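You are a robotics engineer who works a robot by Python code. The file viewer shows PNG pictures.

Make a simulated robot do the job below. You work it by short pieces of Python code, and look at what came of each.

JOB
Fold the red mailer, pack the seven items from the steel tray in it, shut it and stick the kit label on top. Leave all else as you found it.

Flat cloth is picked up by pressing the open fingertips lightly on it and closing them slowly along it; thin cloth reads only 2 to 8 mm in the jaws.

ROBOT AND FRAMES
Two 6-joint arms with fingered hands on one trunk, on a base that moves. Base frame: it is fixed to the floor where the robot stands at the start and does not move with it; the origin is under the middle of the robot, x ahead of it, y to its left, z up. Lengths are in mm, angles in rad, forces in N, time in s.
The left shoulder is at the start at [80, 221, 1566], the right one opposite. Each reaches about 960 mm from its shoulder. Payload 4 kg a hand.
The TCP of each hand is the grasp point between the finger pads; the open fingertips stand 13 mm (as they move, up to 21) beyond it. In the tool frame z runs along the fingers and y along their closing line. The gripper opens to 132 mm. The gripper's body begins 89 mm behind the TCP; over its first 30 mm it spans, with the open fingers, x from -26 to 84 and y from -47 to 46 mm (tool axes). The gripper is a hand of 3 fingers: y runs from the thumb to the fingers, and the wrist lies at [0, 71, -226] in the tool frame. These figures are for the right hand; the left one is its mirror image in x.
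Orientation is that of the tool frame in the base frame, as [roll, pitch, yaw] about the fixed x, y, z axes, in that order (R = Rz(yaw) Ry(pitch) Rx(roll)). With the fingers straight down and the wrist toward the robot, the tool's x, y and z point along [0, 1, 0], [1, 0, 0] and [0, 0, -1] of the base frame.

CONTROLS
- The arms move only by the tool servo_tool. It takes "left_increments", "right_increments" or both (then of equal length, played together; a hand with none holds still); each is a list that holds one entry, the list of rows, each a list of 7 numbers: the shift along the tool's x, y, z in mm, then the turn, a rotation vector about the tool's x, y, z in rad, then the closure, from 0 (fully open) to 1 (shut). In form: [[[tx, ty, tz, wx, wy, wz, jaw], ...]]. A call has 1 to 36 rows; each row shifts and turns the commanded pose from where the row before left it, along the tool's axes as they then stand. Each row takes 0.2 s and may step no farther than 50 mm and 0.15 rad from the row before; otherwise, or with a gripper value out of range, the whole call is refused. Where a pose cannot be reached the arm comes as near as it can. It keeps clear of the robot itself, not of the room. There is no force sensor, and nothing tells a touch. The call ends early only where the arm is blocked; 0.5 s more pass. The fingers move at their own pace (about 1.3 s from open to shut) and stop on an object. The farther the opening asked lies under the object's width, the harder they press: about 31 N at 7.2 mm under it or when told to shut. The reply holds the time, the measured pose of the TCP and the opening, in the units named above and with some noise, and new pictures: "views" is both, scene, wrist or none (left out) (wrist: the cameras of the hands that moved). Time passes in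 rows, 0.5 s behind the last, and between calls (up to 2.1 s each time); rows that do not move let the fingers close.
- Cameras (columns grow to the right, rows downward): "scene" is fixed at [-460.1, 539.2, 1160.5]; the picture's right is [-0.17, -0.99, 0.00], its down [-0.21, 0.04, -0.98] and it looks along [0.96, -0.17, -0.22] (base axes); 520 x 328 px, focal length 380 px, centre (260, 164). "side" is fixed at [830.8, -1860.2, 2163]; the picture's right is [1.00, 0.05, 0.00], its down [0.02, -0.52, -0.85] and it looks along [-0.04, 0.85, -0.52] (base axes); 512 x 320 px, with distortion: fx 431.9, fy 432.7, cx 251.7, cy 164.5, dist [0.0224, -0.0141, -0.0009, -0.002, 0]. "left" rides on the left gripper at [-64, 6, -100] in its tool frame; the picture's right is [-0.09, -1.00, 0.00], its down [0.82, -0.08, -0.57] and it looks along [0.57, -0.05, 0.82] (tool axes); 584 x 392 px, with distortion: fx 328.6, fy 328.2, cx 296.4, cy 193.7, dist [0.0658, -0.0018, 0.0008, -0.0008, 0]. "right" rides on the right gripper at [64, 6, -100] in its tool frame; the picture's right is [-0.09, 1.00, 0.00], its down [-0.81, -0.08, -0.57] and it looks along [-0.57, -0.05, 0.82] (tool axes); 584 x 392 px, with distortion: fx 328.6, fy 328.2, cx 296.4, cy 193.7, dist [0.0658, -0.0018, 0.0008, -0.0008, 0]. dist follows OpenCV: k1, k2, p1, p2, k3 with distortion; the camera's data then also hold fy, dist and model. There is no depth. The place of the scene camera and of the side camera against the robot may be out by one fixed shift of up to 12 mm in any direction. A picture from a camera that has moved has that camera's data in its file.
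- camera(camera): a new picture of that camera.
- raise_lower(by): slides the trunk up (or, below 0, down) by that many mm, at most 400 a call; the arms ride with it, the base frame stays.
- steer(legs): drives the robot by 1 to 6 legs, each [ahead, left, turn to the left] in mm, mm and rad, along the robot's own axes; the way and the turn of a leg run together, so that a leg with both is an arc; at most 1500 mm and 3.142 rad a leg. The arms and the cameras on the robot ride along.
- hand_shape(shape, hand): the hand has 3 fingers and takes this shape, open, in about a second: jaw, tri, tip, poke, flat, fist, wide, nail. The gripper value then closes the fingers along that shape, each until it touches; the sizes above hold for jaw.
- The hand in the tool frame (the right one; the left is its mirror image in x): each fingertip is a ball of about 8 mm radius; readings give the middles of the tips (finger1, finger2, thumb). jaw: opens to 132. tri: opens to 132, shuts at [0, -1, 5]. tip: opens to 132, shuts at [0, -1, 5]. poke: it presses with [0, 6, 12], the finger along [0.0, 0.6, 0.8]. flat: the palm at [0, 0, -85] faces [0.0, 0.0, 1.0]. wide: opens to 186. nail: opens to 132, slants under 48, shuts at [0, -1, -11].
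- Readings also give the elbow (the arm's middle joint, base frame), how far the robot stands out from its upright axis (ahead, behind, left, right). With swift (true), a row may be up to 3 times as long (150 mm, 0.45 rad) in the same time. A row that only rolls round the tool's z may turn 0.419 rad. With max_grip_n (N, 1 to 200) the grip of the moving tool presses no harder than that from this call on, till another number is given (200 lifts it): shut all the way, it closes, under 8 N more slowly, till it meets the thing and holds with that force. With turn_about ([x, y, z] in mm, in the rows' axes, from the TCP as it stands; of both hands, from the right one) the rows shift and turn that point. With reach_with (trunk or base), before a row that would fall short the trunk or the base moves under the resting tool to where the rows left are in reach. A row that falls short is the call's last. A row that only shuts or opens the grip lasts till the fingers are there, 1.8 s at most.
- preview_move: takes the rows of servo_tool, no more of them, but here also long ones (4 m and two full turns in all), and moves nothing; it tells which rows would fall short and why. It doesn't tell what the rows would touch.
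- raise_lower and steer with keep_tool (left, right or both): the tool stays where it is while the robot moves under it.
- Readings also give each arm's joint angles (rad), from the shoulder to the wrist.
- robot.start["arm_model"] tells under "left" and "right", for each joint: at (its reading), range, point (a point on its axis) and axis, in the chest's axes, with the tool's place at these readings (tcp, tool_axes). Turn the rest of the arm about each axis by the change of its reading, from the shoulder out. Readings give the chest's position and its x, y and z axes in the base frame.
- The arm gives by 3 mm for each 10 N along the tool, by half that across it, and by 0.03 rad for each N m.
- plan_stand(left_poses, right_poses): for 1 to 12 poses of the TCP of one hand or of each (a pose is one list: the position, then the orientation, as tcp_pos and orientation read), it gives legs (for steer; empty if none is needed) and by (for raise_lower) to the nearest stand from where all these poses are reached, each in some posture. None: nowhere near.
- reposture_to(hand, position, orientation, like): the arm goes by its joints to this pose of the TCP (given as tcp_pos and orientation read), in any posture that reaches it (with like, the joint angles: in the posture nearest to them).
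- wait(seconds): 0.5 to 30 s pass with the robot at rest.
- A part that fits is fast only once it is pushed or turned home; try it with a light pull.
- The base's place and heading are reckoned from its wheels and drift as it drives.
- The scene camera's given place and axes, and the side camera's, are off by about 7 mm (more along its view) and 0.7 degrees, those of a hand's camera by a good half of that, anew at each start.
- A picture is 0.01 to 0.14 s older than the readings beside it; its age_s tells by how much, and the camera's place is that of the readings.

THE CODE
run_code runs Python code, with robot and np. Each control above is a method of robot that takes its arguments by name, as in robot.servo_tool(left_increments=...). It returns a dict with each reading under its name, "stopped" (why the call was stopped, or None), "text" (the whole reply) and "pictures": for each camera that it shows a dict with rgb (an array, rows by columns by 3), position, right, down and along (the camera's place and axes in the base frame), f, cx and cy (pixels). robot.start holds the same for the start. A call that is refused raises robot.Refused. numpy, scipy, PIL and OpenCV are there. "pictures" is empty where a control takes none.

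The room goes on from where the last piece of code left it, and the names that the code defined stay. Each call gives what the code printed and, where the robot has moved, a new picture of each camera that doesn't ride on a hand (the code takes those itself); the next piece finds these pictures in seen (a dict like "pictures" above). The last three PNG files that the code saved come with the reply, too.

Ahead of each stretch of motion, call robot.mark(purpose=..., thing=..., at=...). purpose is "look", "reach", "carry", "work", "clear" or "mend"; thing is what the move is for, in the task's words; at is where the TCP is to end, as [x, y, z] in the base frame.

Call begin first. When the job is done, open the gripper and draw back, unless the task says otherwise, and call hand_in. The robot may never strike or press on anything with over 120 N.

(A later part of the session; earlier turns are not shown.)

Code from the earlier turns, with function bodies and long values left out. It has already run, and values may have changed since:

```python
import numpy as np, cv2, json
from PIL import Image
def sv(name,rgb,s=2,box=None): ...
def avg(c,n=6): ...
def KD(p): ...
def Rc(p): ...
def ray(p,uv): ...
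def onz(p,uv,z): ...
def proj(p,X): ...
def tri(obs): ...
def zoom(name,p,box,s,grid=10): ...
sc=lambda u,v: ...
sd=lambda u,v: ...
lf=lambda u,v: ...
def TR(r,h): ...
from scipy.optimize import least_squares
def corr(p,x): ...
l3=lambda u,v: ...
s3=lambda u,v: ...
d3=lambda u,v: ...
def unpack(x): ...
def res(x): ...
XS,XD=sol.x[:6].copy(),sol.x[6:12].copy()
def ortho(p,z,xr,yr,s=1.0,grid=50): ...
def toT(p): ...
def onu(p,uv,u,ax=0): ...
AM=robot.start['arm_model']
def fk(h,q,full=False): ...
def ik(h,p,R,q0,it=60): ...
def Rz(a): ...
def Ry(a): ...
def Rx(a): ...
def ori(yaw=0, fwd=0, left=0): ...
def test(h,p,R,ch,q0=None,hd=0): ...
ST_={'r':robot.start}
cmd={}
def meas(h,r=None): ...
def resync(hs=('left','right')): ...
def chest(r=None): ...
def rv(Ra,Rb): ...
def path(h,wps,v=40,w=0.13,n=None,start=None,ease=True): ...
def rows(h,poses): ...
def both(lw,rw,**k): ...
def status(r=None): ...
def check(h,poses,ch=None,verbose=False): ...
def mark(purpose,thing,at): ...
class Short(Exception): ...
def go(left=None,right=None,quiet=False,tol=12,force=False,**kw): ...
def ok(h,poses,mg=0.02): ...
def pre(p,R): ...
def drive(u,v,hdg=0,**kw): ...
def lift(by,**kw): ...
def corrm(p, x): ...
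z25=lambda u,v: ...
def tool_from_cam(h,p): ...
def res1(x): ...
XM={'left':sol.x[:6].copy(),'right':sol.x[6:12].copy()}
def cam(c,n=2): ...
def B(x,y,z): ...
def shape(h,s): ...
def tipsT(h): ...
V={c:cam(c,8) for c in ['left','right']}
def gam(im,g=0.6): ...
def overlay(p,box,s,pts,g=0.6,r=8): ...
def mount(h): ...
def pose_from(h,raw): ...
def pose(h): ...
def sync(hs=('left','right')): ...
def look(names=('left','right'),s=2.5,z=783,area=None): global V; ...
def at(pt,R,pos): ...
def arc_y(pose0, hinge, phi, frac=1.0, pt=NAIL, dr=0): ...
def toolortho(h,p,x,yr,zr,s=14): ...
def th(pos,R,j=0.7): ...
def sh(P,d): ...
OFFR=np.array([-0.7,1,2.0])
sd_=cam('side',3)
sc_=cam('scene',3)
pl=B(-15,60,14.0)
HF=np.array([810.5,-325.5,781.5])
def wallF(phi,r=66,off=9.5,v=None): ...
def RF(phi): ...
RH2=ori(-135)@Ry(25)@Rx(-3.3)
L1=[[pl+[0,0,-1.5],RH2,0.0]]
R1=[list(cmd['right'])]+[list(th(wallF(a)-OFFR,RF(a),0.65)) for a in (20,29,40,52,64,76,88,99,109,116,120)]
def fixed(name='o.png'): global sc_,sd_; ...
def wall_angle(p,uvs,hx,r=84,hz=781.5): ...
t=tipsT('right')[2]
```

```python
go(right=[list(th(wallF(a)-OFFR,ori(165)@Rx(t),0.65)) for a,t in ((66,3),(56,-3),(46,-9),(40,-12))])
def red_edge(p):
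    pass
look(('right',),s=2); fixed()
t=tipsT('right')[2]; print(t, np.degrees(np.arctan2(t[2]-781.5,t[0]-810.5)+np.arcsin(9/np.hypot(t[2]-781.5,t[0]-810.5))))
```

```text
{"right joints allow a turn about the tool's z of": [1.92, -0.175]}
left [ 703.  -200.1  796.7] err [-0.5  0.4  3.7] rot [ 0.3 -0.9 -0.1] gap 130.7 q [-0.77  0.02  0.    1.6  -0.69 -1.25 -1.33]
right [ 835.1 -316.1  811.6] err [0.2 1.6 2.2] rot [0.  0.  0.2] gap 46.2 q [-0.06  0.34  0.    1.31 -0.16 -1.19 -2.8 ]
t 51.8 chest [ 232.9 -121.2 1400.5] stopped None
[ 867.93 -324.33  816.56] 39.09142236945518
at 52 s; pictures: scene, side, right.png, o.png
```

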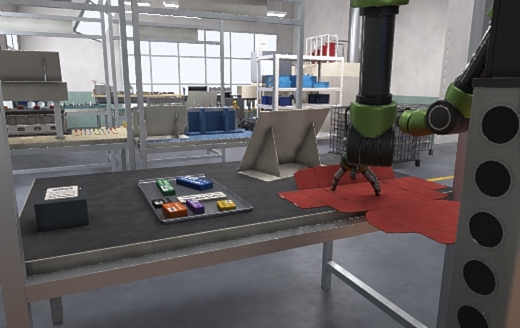

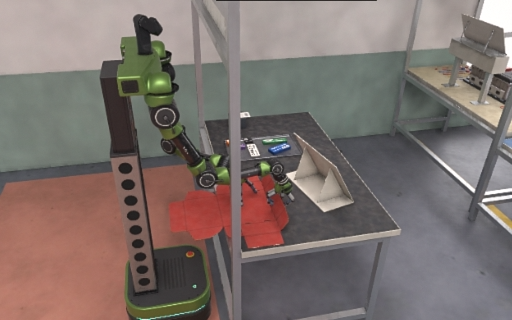

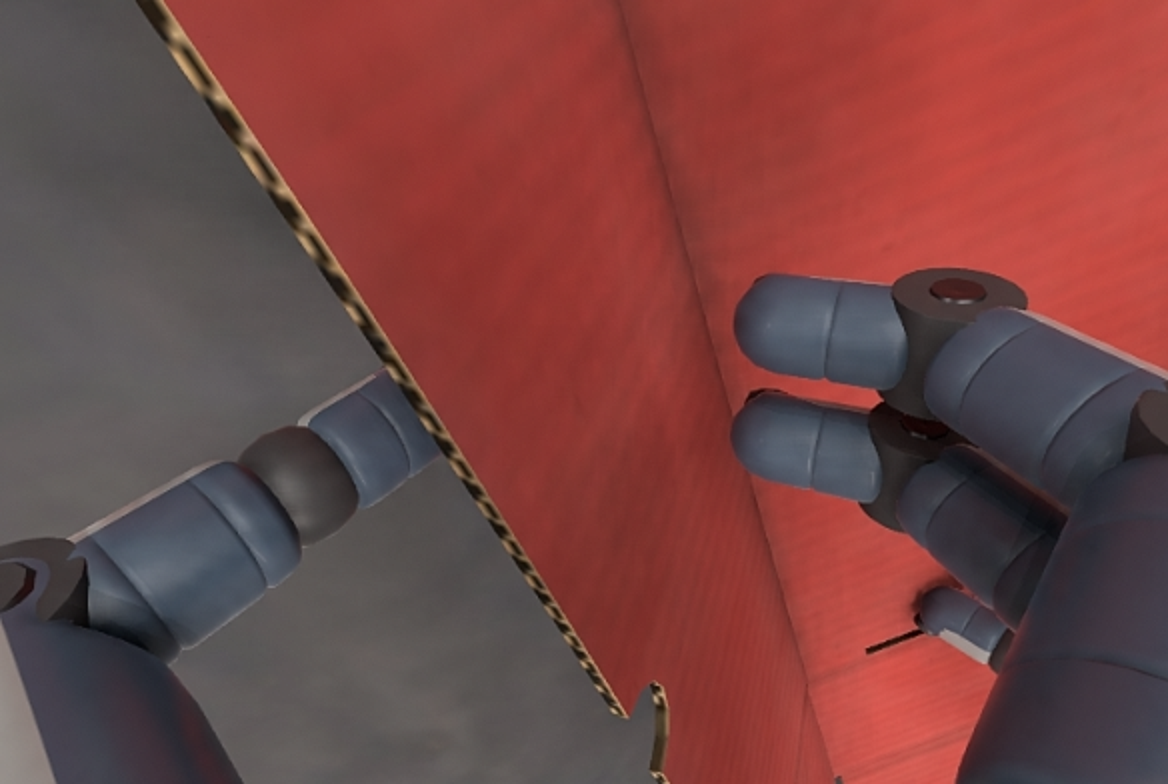

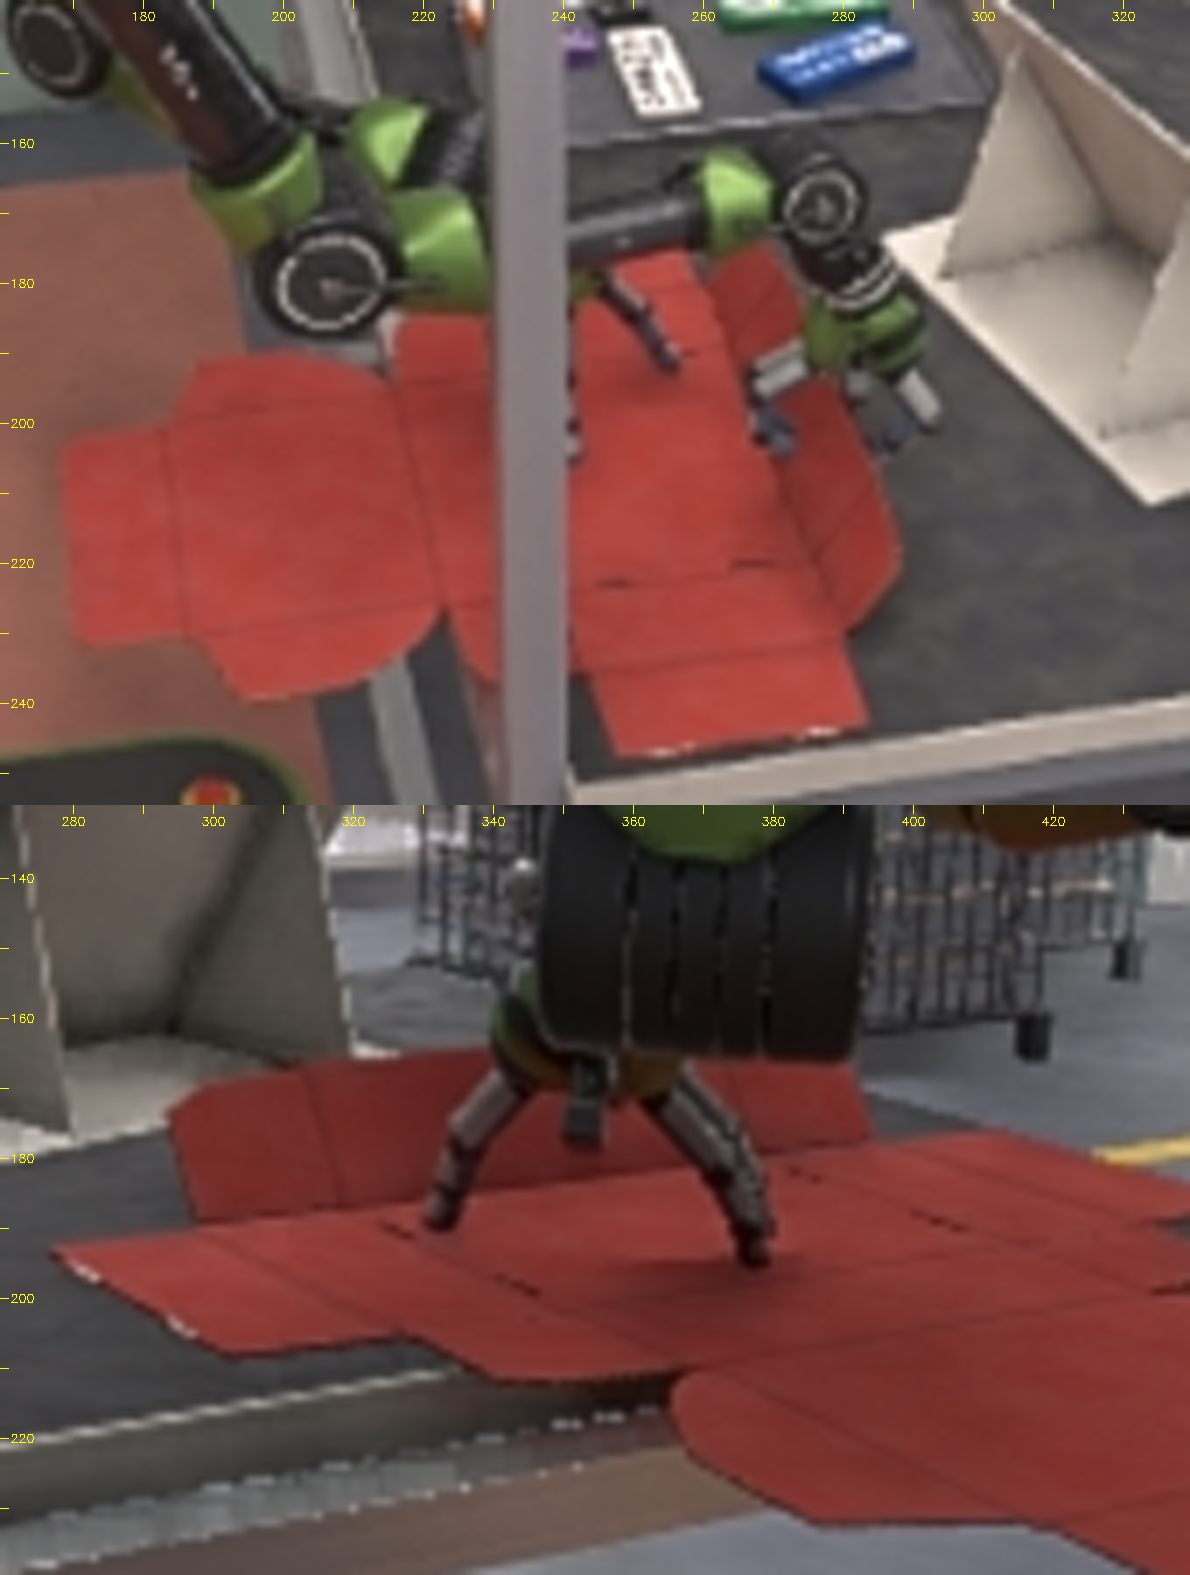

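```python
print(wall_angle(V['right'],[(75,3),(198,187),(307,352)],810.5))
```

```text
[(np.float64(59.8), array([ 853., -390.,  854.])), (np.float64(59.0), array([ 854., -356.,  854.])), (np.float64(58.2), array([ 855., -282.,  853.]))]
at 52 s; pictures: none, as the robot has not moved
```

```python
mark('work','red mailer front wall',wallF(160))
pl2=pl+[-46,0,-1.0]
go(left=path('left',[(pl+[-6,0,9],),(pl2+[6,0,9],),(pl2,RH2)],v=18),quiet=True)
def RF(phi): return ori(165)@Rx(np.interp(phi,[15,80,120,160],[-28,0,4,0]))
go(right=[list(th(wallF(a)-OFFR,RF(a),0.65)) for a in (48,62,78,94,110,126,138)])
e=meas('right')[0]-cmd['right'][0]-OFFR; print(e,ST_['r']['right_fingertips'][2])
if np.linalg.norm(e)<4 and ST_['r']['right_finger_gap']<50:
    go(right=[list(th(wallF(a)-OFFR,RF(a),0.65)) for a in (146,155,162)])
    print(tipsT('right')[2],ST_['r']['right_fingertips'][2])
look(('right',),s=2); fixed()
```

```text
{"left joints allow a turn about the tool's z of": [1.222, -4.712]}
{"right joints allow a turn about the tool's z of": [1.571, -0.175]}
left [ 656.8 -199.1  797.7] err [-0.7  1.4  4.2] rot [ 0.3 -1.1 -0.4] gap 131.6 q [-0.86 -0.07  0.    1.69 -0.72 -1.31 -1.27]
right [ 738.6 -319.   821.4] err [ 0.8 -0.7  4.1] rot [ 0.  -0.4  0.2] gap 47.6 q [-0.13 -0.08  0.    1.82 -0.3  -1.05 -2.7 ]
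t 55.4 chest [ 233.2 -122.5 1400.4] stopped None
[ 1.53 -1.72  2.11] [-0.7, -32.9, -12.7]
{"right joints allow a turn about the tool's z of": [1.571, -0.175]}
left [ 656.5 -199.2  797.9] err [-1.   1.3  4.4] rot [ 0.2 -1.  -0.5] gap 132.3 q [-0.86 -0.07  0.    1.69 -0.72 -1.3  -1.27]
right [ 727.7 -318.4  811.8] err [ 7.5 -0.2 15.1] rot [-0.5 -2.2  0.5] gap 47.5 q [-0.13 -0.1   0.    1.82 -0.29 -1.03 -2.7 ]
t 56.7 chest [ 231.1 -122.5 1401.3] stopped None
Traceback (most recent call last):
  File "code38", line 9, in <module>
    go(right=[list(th(wallF(a)-OFFR,RF(a),0.65)) for a in (146,155,162)])
    ~~^^^^^^^^^^^^^^^^^^^^^^^^^^^^^^^^^^^^^^^^^^^^^^^^^^^^^^^^^^^^^^^^^^^
  File "code13", line 19, in go
    status(r); raise Short(str(r['stopped']))
               ^^^^^^^^^^^^^^^^^^^^^^^^^^^^^^
Short: None
at 57 s; pictures: scene, side
```

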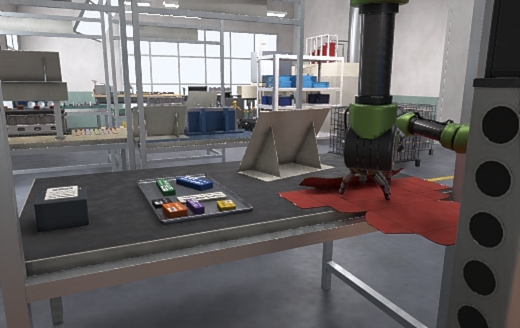

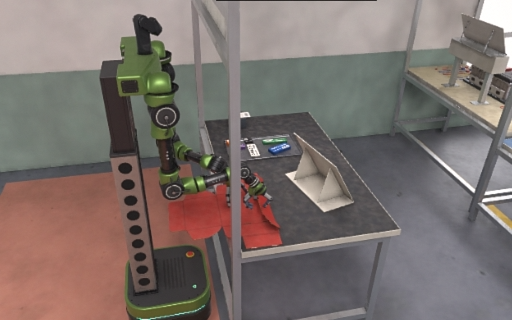

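```python
print(tipsT('right'),ST_['r']['right_fingertips'])
Vb={c:cam(c,1) for c in ('left','right')}
mark('clear','red mailer front wall',wallF(66))
go(right=[list(th(wallF(a)-OFFR,RF(a),0.65)) for a in (148,135,120,104,88,74,64)])
look(('right',),s=2); fixed()
sv('b.png',np.hstack([Vb['left']['rgb'],Vb['right']['rgb']]),1.5)
```

```text
[[ 693.62 -322.68  821.46]
 [ 700.62 -298.88  821.12]
 [ 760.72 -326.91  824.83]] [[12.7, 31.5, -10.9], [-12.1, 30.7, -10.5], [0.0, -34.6, -11.7]]
{"right joints allow a turn about the tool's z of": [1.745, -0.175]}
left [ 656.6 -199.3  797.5] err [-0.9  1.2  4. ] rot [ 0.5 -1.  -0.3] gap 131.2 q [-0.86 -0.07  0.    1.69 -0.72 -1.31 -1.27]
right [ 817.4 -317.8  827.3] err [ 1.1 -0.   0.9] rot [ 0.2 -0.1  0.3] gap 46.2 q [-0.08  0.23  0.    1.51 -0.19 -1.19 -2.79]
t 58.7 chest [ 233.9 -121.4 1400.4] stopped None
at 59 s; pictures: scene, side, right.png, o.png, b.png
```

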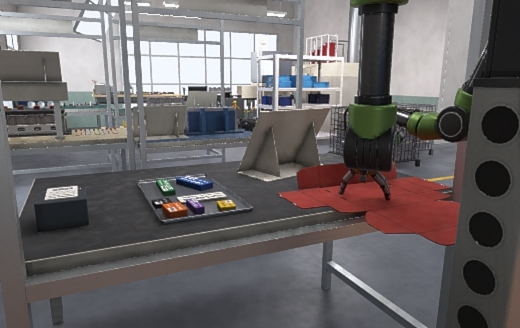

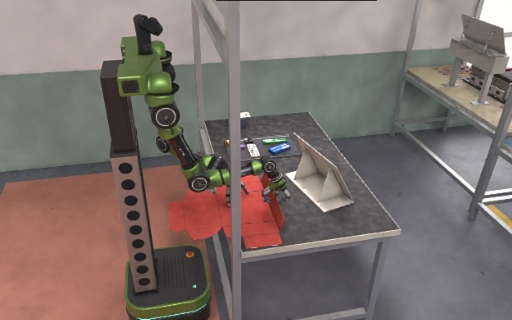

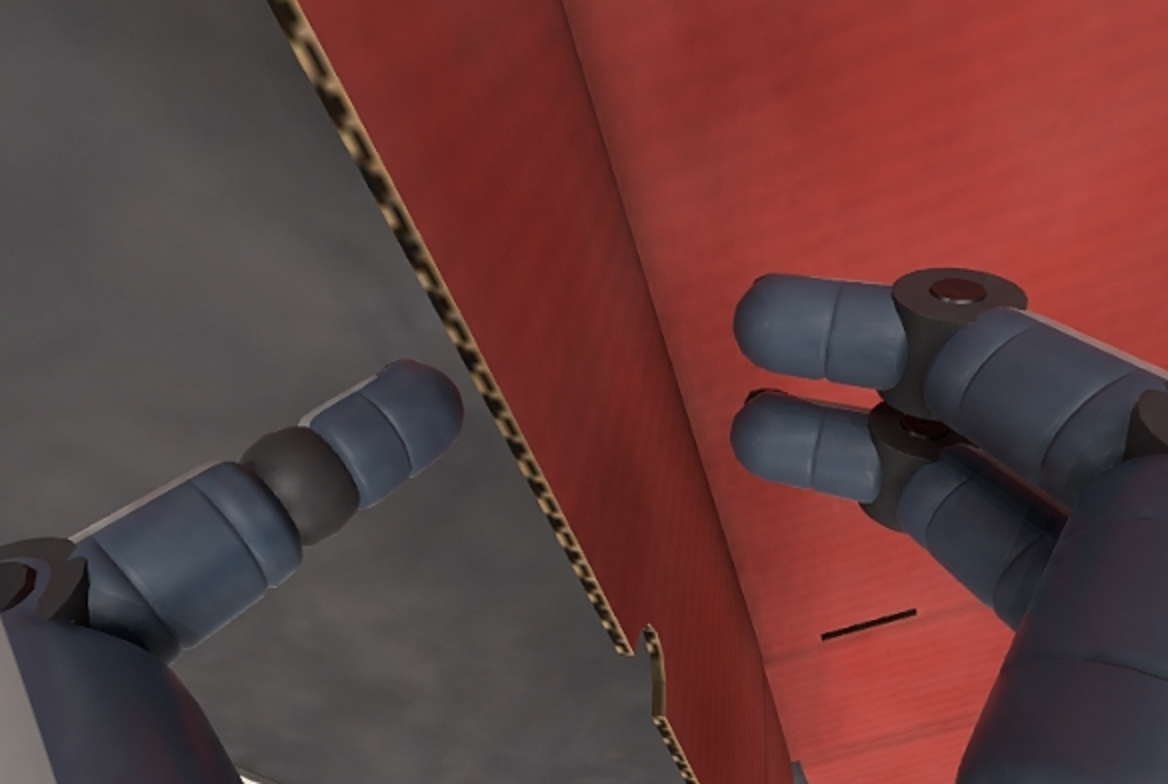

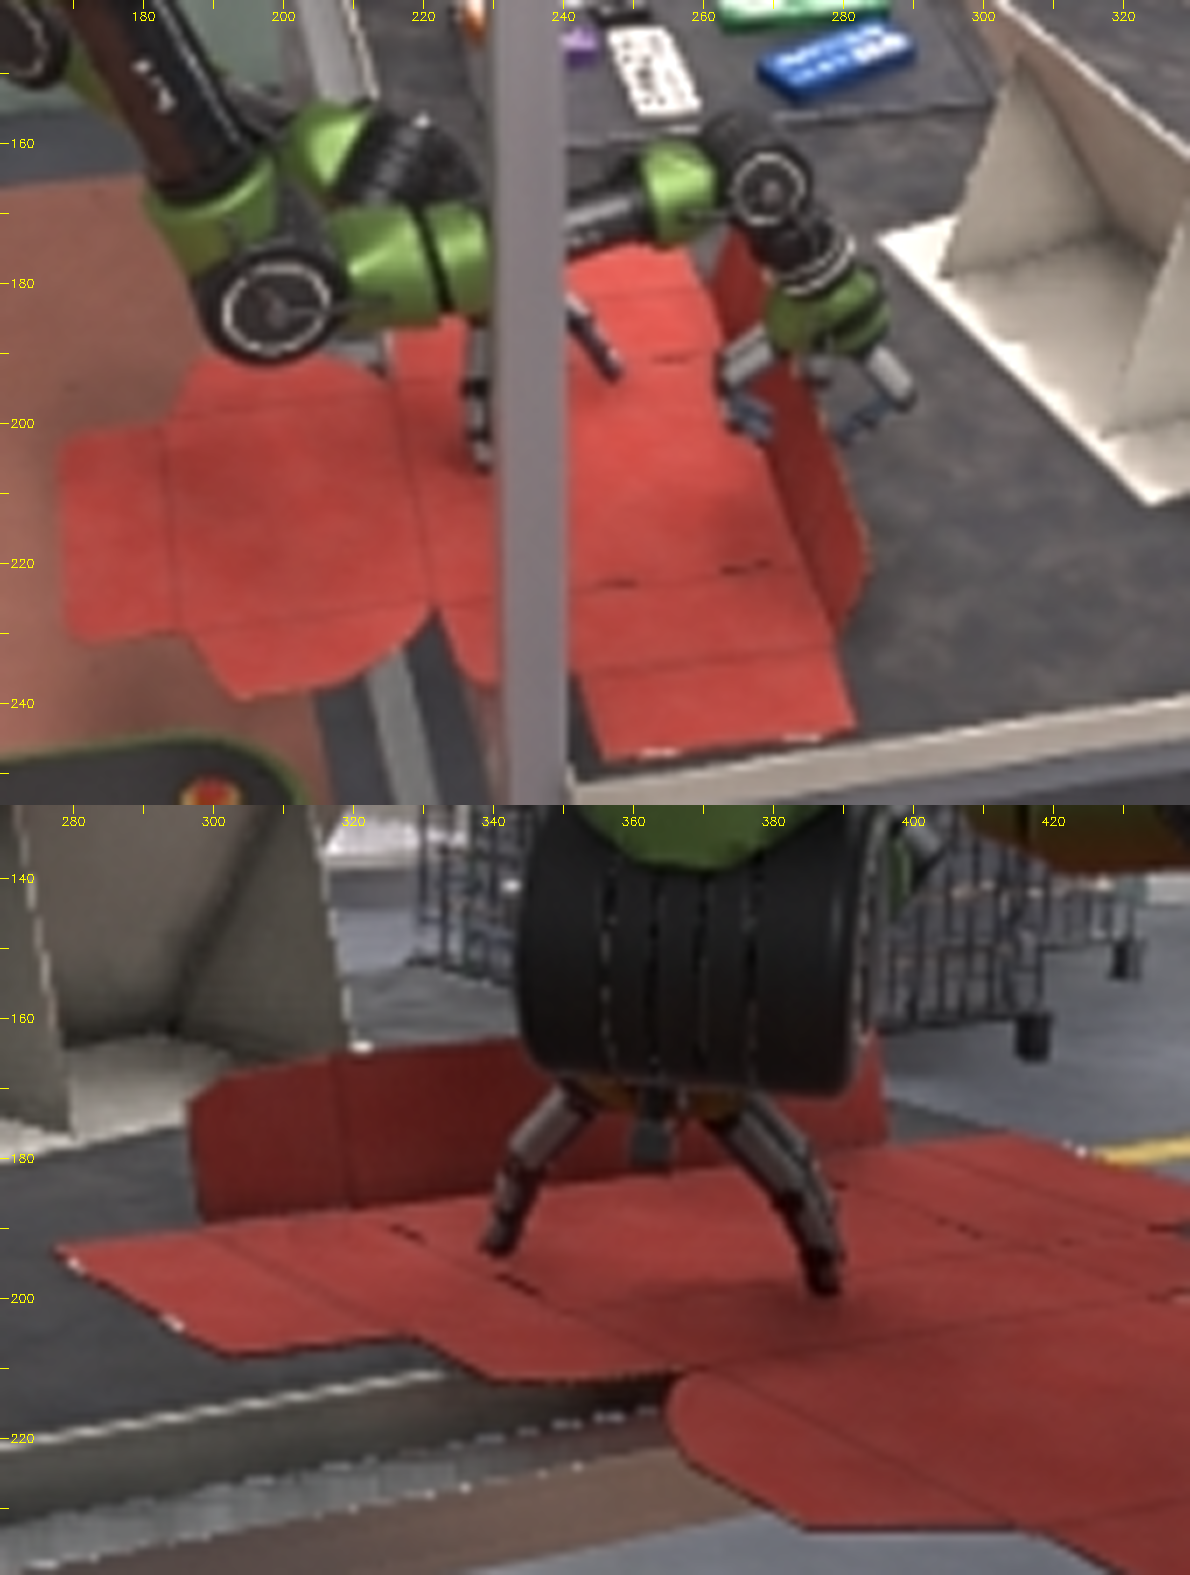

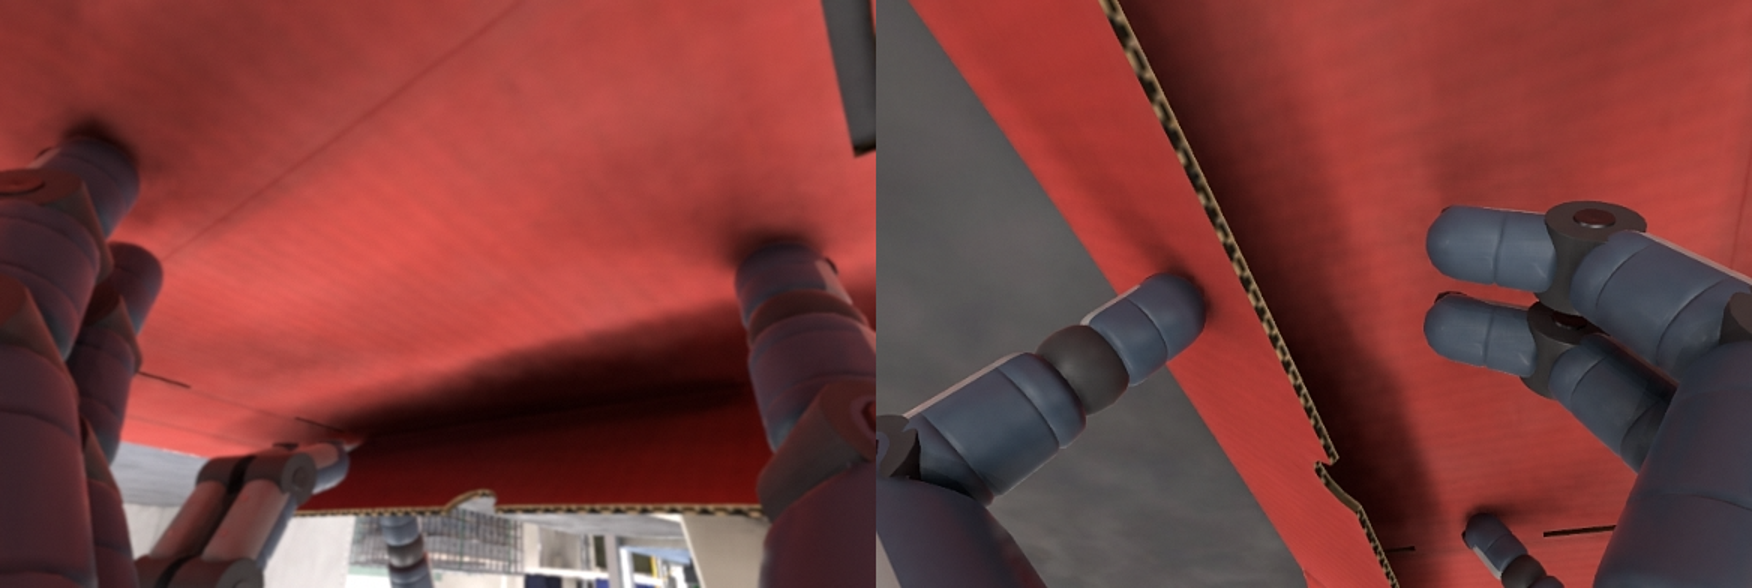

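```python
np.set_printoptions(legacy='1.25')
c_=[onz(V['right'],uv,782).round(1) for uv in [(282,3),(345,223),(382,331)]]; print(c_)
print([onz(V['right'],uv,782).round(1) for uv in [(411,319),(457.5,305.5)]])
hx=np.mean([c[0] for c in c_])
print(wall_angle(V['right'],[(142,3),(243,192),(312,322)],hx))
print(wall_angle(Vb['right'],[((1112-876)/1.5,3),((1240-876)/1.5,262/1.5),((1328-876)/1.5,452/1.5)],hx))
Image.fromarray(np.vstack([ortho(p,782,(560,900),(-600,100),2,50) for p in (V['right'],cam('left'),sd_)])).save('o.png')
```

```text
[array([ 802.7, -368. ,  782. ]), array([ 809.1, -249.6,  782. ]), array([ 811.7, -128.4,  782. ])]
[array([ 787.3, -132.6,  782. ]), array([ 751.2, -132.4,  782. ])]
[(76.3, array([ 828., -385.,  863.])), (75.1, array([ 829., -344.,  863.])), (73.8, array([ 831., -285.,  862.]))]
[(146.1, array([ 738., -383.,  828.])), (144.9, array([ 739., -336.,  830.])), (142.5, array([ 741., -276.,  833.]))]
at 59 s; pictures: none, as the robot has not moved
```

```python
from matplotlib.path import Path as MPath
```

```text
Traceback (most recent call last):
  File "code41", line 2, in <module>
    from matplotlib.path import Path as MPath
ModuleNotFoundError: No module named 'matplotlib'
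at 59 s; pictures: none, as the robot has not moved
```

```python
from scipy.spatial import cKDTree
D2,W2=92.2,139.5
def Hm(R=np.eye(3),t=(0,0,0)):
    M_=np.eye(4); M_[:3,:3]=R; M_[:3,3]=t; return M_
# every panel: local x runs away from its crease, y along it, z is the inner face
EARP=lambda s:np.array([[0,2.5],[85,2.5],[88.5,6],[88.5,66],[63,77.5],[0,82]])
box=dict(c=np.array([715.,-260.5,781.3]),a=2.1,F=73,K=0,L=0,T=0,DL=0,DR=0,FL=0,FR=0,KL=0,KR=0,SL=0,SR=0,IL=0,IR=0,tilt=np.eye(3))
def panels(b):
    P={}; M0=Hm(Rz(b['a'])@b['tilt'],b['c']); P['base']=(M0,np.array([[-D2,-W2],[D2,-W2],[D2,W2],[-D2,W2]]))
    rect=lambda l,w,w2=None:np.array([[0,-w],[l,-(w2 or w)],[l,(w2 or w)],[0,w]])
    def child(M_,t,yaw,ang): return M_@Hm(Rz(yaw),t)@Hm(Ry(-ang))
    MF=child(M0,(D2,0,0),0,b['F']); P['F']=(MF,rect(84,136)); MK=child(M0,(-D2,0,0),180,b['K']); P['K']=(MK,rect(83,136))
    for n,M_,s in (('FL',MF,1),('FR',MF,-1),('KL',MK,-1),('KR',MK,1)):
        P[n]=(child(M_,(0,136*s,0),90*s,b[n]),EARP(0)*[1,-s])
    ML=child(MK,(83,0,0),0,b['L']); P['L']=(ML,rect(182,128)); P['T']=(child(ML,(182,0,0),0,b['T']),np.array([[0,-126],[62,-126],[75,-118],[79,-105],[79,105],[75,118],[62,126],[0,126]]))
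    for n,s in (('DL',-1),('DR',1)):
        P[n]=(child(ML,(0,128*s,0),90*s,b[n]),np.array([[0,4],[25,17],[50,42],[67,68],[75,95],[75,150],[0,178]])*[1,-s])
    for n,s in (('L',1),('R',-1)):
        MS=child(M0,(0,W2*s,0),90*s,b['S'+n]); P['S'+n]=(MS,rect(82,92.5))
        M2=child(MS,(82,0,0),0,b['I'+n]/2); P['s'+n]=(M2,rect(7,90)); P['I'+n]=(child(M2,(7,0,0),0,b['I'+n]/2),rect(82,89.5,86.5))
    return P
def tf(M_,xy): xy=np.atleast_2d(xy); return (np.c_[xy,np.zeros(len(xy))] if xy.shape[1]==2 else xy)@M_[:3,:3].T+M_[:3,3]
_S={}
def samples(n,poly):
    if n not in _S:
        e=np.vstack([np.linspace(a,b_,int(np.linalg.norm(b_-a)/4)+2) for a,b_ in zip(poly,np.roll(poly,-1,0))])
        g=np.array([(x,y) for x in np.arange(poly[:,0].min(),poly[:,0].max(),6) for y in np.arange(poly[:,1].min(),poly[:,1].max(),6) if cv2.pointPolygonTest(poly.astype(np.float32),(float(x),float(y)),False)>0]).reshape(-1,2)
        _S[n]=np.vstack([e,g])
    return _S[n]
def draw(p,b=None,s=2,boxpx=None,col=(0,255,255)):
    b=b or box; H_,W_=p['rgb'].shape[:2]; bx=boxpx or (0,0,W_,H_); im=gam(zoom(None,p,bx,s,0),0.8)
    for n,(M_,poly) in panels(b).items():
        e=np.vstack([np.linspace(a,b_,12) for a,b_ in zip(poly,np.roll(poly,-1,0))]); X_=tf(M_,e); c=(X_-p['position'])@Rc(p).T
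        g=(c[:,2]>15)&(np.linalg.norm(c[:,:2],axis=1)<1.5*c[:,2]); uv=(proj(p,X_)+.5-bx[:2])*s
        for i in range(len(e)-1):
            if g[i] and g[i+1]: cv2.line(im,tuple(int(x) for x in uv[i]),tuple(int(x) for x in uv[i+1]),col,1,cv2.LINE_AA)
    return im
def cap(a,b_,r,n=None):
    a=np.array(a,float);b_=np.array(b_,float); n=n or int(np.linalg.norm(b_-a)/(0.6*r))+2; return np.c_[np.linspace(a,b_,n),np.full(n,r)]
def hand_sph(h,j,shape='jaw'):
    s=1 if h=='right' else -1; G=186 if shape=='wide' else 132; y=G/2*(1-j)+8.5; out={}
    zt=5 if shape!='nail' else np.interp(j,[0,0.6],[5,-11.5])
    if shape=='wide': zt=np.interp(y,[74,102],[5,-13])
    sl=np.radians(np.interp(y,[8,47,74,102],[35,38,0,-30]) if shape!='nail' else np.interp(j,[0,.6],[0,55]))
    for nm,x,sg in (('f1',12,1),('f2',-12,1),('th',0,-1)):
        tip=np.array([x*s,sg*y,zt]); dip=tip+[0,sg*22*np.sin(sl),-22*np.cos(sl)]; base=np.array([x*s,sg*32,-88.])
        d=dip-base; l=np.linalg.norm(d); bow=np.sqrt(max(0,(88/2)**2-(l/2)**2)); pip=base+d*.62+np.array([0,sg*d[2],-sg*d[1]])/l*bow*.9
        out[nm+'tip']=cap(tip,dip,8.5); out[nm]=np.vstack([cap(dip,pip,10.5),cap(pip,base,12)])
    out['palm']=np.vstack([cap((0,-22,z),(0,24,z),28) for z in (-113,-125)]); out['cam']=cap((40*s,6,-108),(70*s,6,-102),16)
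    out['neck']=cap((0,25,-145),(0,71,-226),33)
    return out
SHP={'left':'jaw','right':'nail'}
def arm_sph(h,pose,q,ch=None,shape=None):
    c,Rch=ch or chest(); q,ep,er=ik(h,Rch.T@(pose[0]-c),Rch.T@pose[1],q); _,_,P,Ax=fk(h,q,True); P=P@Rch.T+c; Ax=Ax@Rch.T
    o={k:np.c_[v[:,:3]@pose[1].T+pose[0],v[:,3]] for k,v in hand_sph(h,pose[2],shape or SHP[h]).items()}
    o['wrist']=cap(P[5]-Ax[5]*18,P[5]+Ax[5]*18,38); d=(P[5]-P[4])/np.linalg.norm(P[5]-P[4])
    o['fore']=np.vstack([cap(P[3],P[4]+d*10,42),cap(P[4],P[5],26),cap(P[5]-d*65,P[5],35)]); o['elbow']=cap(P[3]-Ax[3]*25,P[3]+Ax[3]*25,55); o['upper']=cap(P[1],P[3],45)
    return o,q,max(ep,er*300)
def boxpts(lo,hi,st=10): return np.array(np.meshgrid(*[np.linspace(a,b_,max(2,int((b_-a)/st)+1)) for a,b_ in zip(lo,hi)])).reshape(3,-1).T
ENV={'post':boxpts((542,-578,600),(588,-530,1600)),'bar':boxpts((542,-530,700),(588,800,747),12),
     'stand':np.vstack([np.linspace(a,b_,25) for a,b_ in zip(np.linspace([1008,17,1043],[1105,-369,1043],40),np.linspace([1150,48,783],[1245,-343,783],40))]+[np.linspace([1000,-72,783],[1030,-64,990],25),np.linspace([1059,-306,783],[1089,-298,990],25),np.linspace([972,4,783],[1067,-387,783],40)])}
ENVT={k:cKDTree(v) for k,v in ENV.items()}
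def clear(moves,boxes=None,ch=None,thr=15,ignore=(),q0=None,shape=None):
    n=max(len(v) for v in moves.values()); q={h:np.array((q0 or {}).get(h,ST_['r'][h+'_joint angles'])) for h in ('left','right')}; best={}; info={h:[0,9] for h in q}; last=None
    def upd(k,d,i):
        if d<best.get(k,(1e9,))[0]: best[k]=(round(float(d)),i)
    for i in range(n):
        b=(boxes[min(i,len(boxes)-1)] if boxes else box)
        if b is not last: T={k:cKDTree(tf(M_,samples(k,poly))) for k,(M_,poly) in panels(b).items()}; T.update(ENVT); last=b
        O={}
        for h in q:
            ps=moves.get(h) or [cmd[h]]; O[h],q[h],e=arm_sph(h,ps[min(i,len(ps)-1)],q[h],ch,(shape or {}).get(h)); rg=np.array(AM[h]['range'])
            info[h]=[max(info[h][0],e),min(info[h][1],np.delete(np.minimum(q[h]-rg[:,0],rg[:,1]-q[h]),2).min())]
            for pn,sp in O[h].items():
                for k,t in T.items():
                    if k in ignore: continue
                    upd((h[0],pn,k),(t.query(sp[:,:3])[0]-sp[:,3]).min(),i)
                on=(sp[:,0]+sp[:,3]*.7>588)&(sp[:,1]>-590)
                if on.any() and 'tip' not in pn: upd((h[0],pn,'table'),(sp[on,2]-sp[on,3]).min()-780.5,i)
        a=np.vstack(list(O['left'].values())); b_=np.vstack(list(O['right'].values()))
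        upd(('l','arm','right arm'),(np.linalg.norm(a[:,None,:3]-b_[None,:,:3],axis=2)-a[:,3:]-b_[:,3]).min(),i)
    print(' | '.join(f'{k[0]}.{k[1]}-{k[2]} {v[0]}@{v[1]}' for k,v in sorted(best.items(),key=lambda kv:kv[1][0]) if v[0]<thr))
    print({h:('miss %.1f margin %.2f'%tuple(info[h]),q[h].round(2).tolist()) for h in moves})
    return q
Vl=cam('left')
Image.fromarray(np.vstack([draw(V['right']),draw(Vl)])).save('m1.png')
Image.fromarray(np.vstack([draw(sd_,s=7,boxpx=(160,140,330,255)),draw(sc_,s=7,boxpx=(270,140,440,250))])).save('m2.png')
clear({'left':[cmd['left']],'right':[cmd['right']]},thr=25)
```

```text
l.thtip-base -3@0 | l.f1tip-K -1@0 | l.f2tip-K 8@0 | l.f2tip-base 11@0 | l.th-base 13@0 | r.thtip-F 13@0 | l.th-table 14@0 | l.f1-K 16@0 | l.f1tip-base 17@0 | l.f1-table 17@0 | l.thtip-SL 21@0 | l.th-SL 22@0
{'left': ('miss 0.0 margin 0.71', [-0.85, -0.05, 0.0, 1.66, -0.7, -1.3, -1.27]), 'right': ('miss 0.0 margin 0.22', [-0.08, 0.23, 0.0, 1.49, -0.2, -1.18, -2.78])}
at 59 s; pictures: m1.png, m2.png
```

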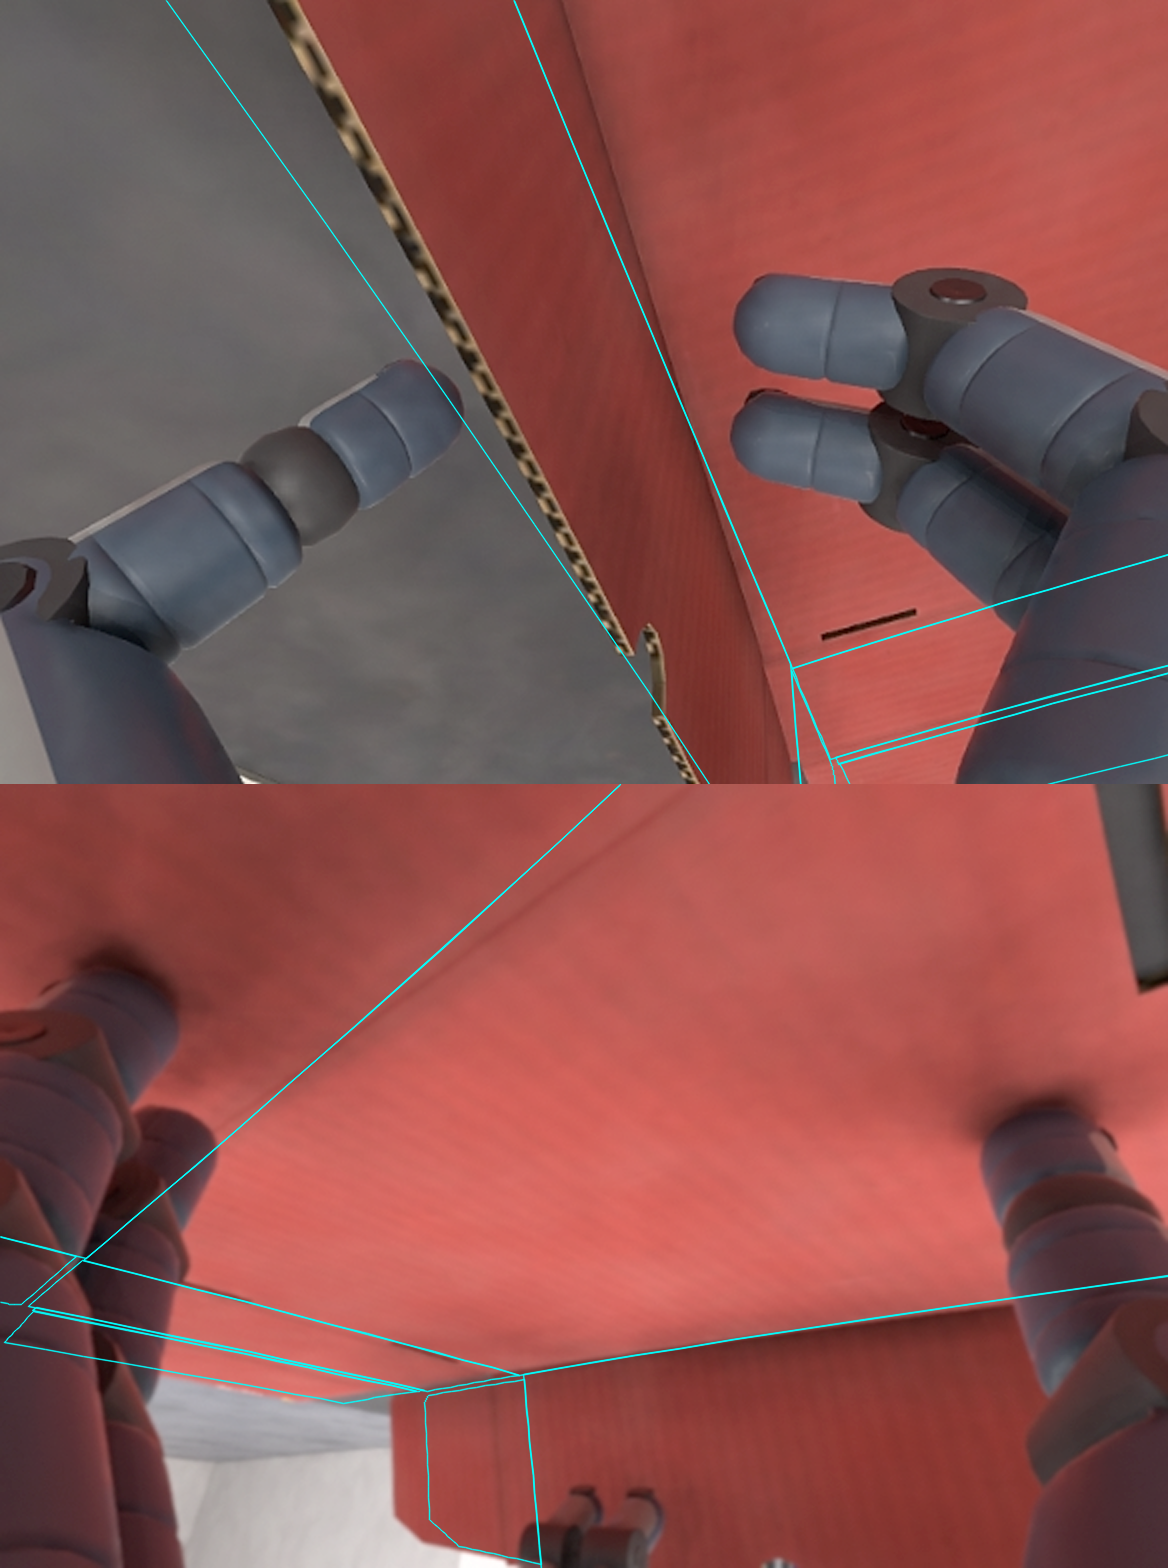

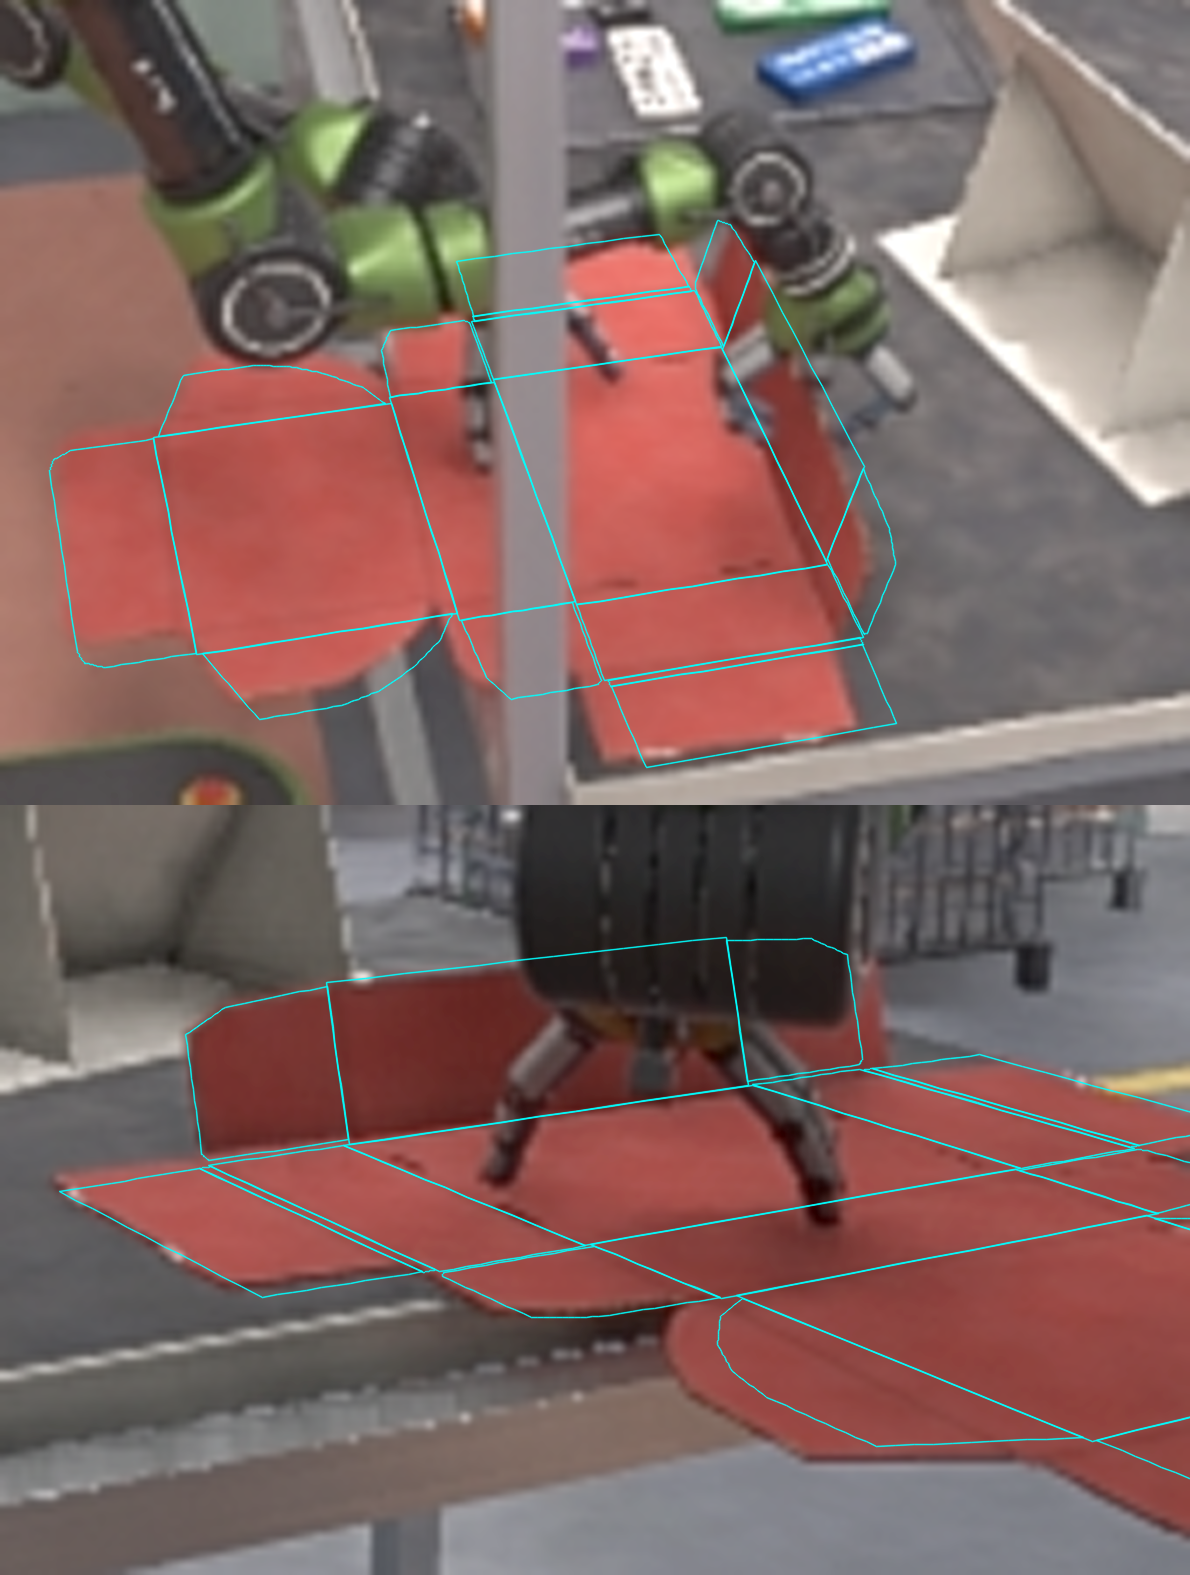

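```python
ODO=np.array([3.5,-6.5,0])
def cam(c,n=2):
    p=avg(c,n)
    if c in ('scene','side'):
        p=toT(corr(p,XS if c=='scene' else XD)); p['position']=p['position']+ODO; return p
    raw=toT(p); p=corrm(raw,XM[c]); p['raw']=raw; return p
def setp(b,keys,x):
    b=dict(b); b['c']=b['c'].copy()
    for k,v in zip(keys,x):
        if k in 'uvz' and len(k)==1: b['c']['uvz'.index(k)]=v
        else: b[k]=float(v)
    return b
def fit(obs,keys,b=None,prior=None):
    """obs: (cam,scale,panel,local point or (pointA,pointB),[pixels in the scaled picture])"""
    b=b or box; x0=np.array([b['c']['uvz'.index(k)] if k in ('u','v','z') else b[k] for k in keys],float)
    def f(x):
        P=panels(setp(b,keys,x)); r=[]
        for p,s,n,loc,px in obs:
            X_=tf(P[n][0],np.array(loc,float))
            for uv in np.atleast_2d(px):
                d=ray(p,(np.array(uv)/s-.5) if np.isscalar(s) else (np.array(uv)/s[0]-.5+s[1:3]))
                if len(X_)==1:
                    w=X_[0]-p['position']; r+=list(np.cross(w/np.linalg.norm(w),d)*p['f'])
                else:
                    nn=np.cross(X_[0]-p['position'],X_[1]-p['position']); r.append(nn@d/np.linalg.norm(nn)*p['f'])
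        return np.r_[r,(x-x0)*0.02]
    so=least_squares(f,x0); print(dict(zip(keys,so.x.round(1))),'rms px',np.sqrt(np.mean(so.fun**2)).round(2)); return setp(b,keys,so.x)
box['a']=-1.5
Vr=V['right']
box=fit([(Vr,2,'base',[(D2,-100),(D2,100)],[(564,6),(690,446),(764,662)]),(Vr,2,'F',[(84,-100),(84,100)],[(284,6),(486,384),(624,644)]),
 (Vr,2,'base',(67,132.8),(822,638)),(Vr,2,'base',(31,132.8),(915,611)),(Vl,2,'base',[(-D2,-100),(-D2,100)],[(688,17),(400,228)]),(Vl,2,'F',(0,-136),(497,598))],['u','v','a','F'])
sd_=cam('side',3); sc_=cam('scene',3)
Image.fromarray(np.vstack([draw(sd_,s=6,boxpx=(160,160,330,255)),draw(sc_,s=6,boxpx=(270,160,440,250)),draw(Vl,s=1020/584)[:,:1020]])).save('m2.png')
```

```text
{'u': 714.8, 'v': -262.9, 'a': -2.0, 'F': 72.4} rms px 1.34
at 59 s; pictures: m2.png
```

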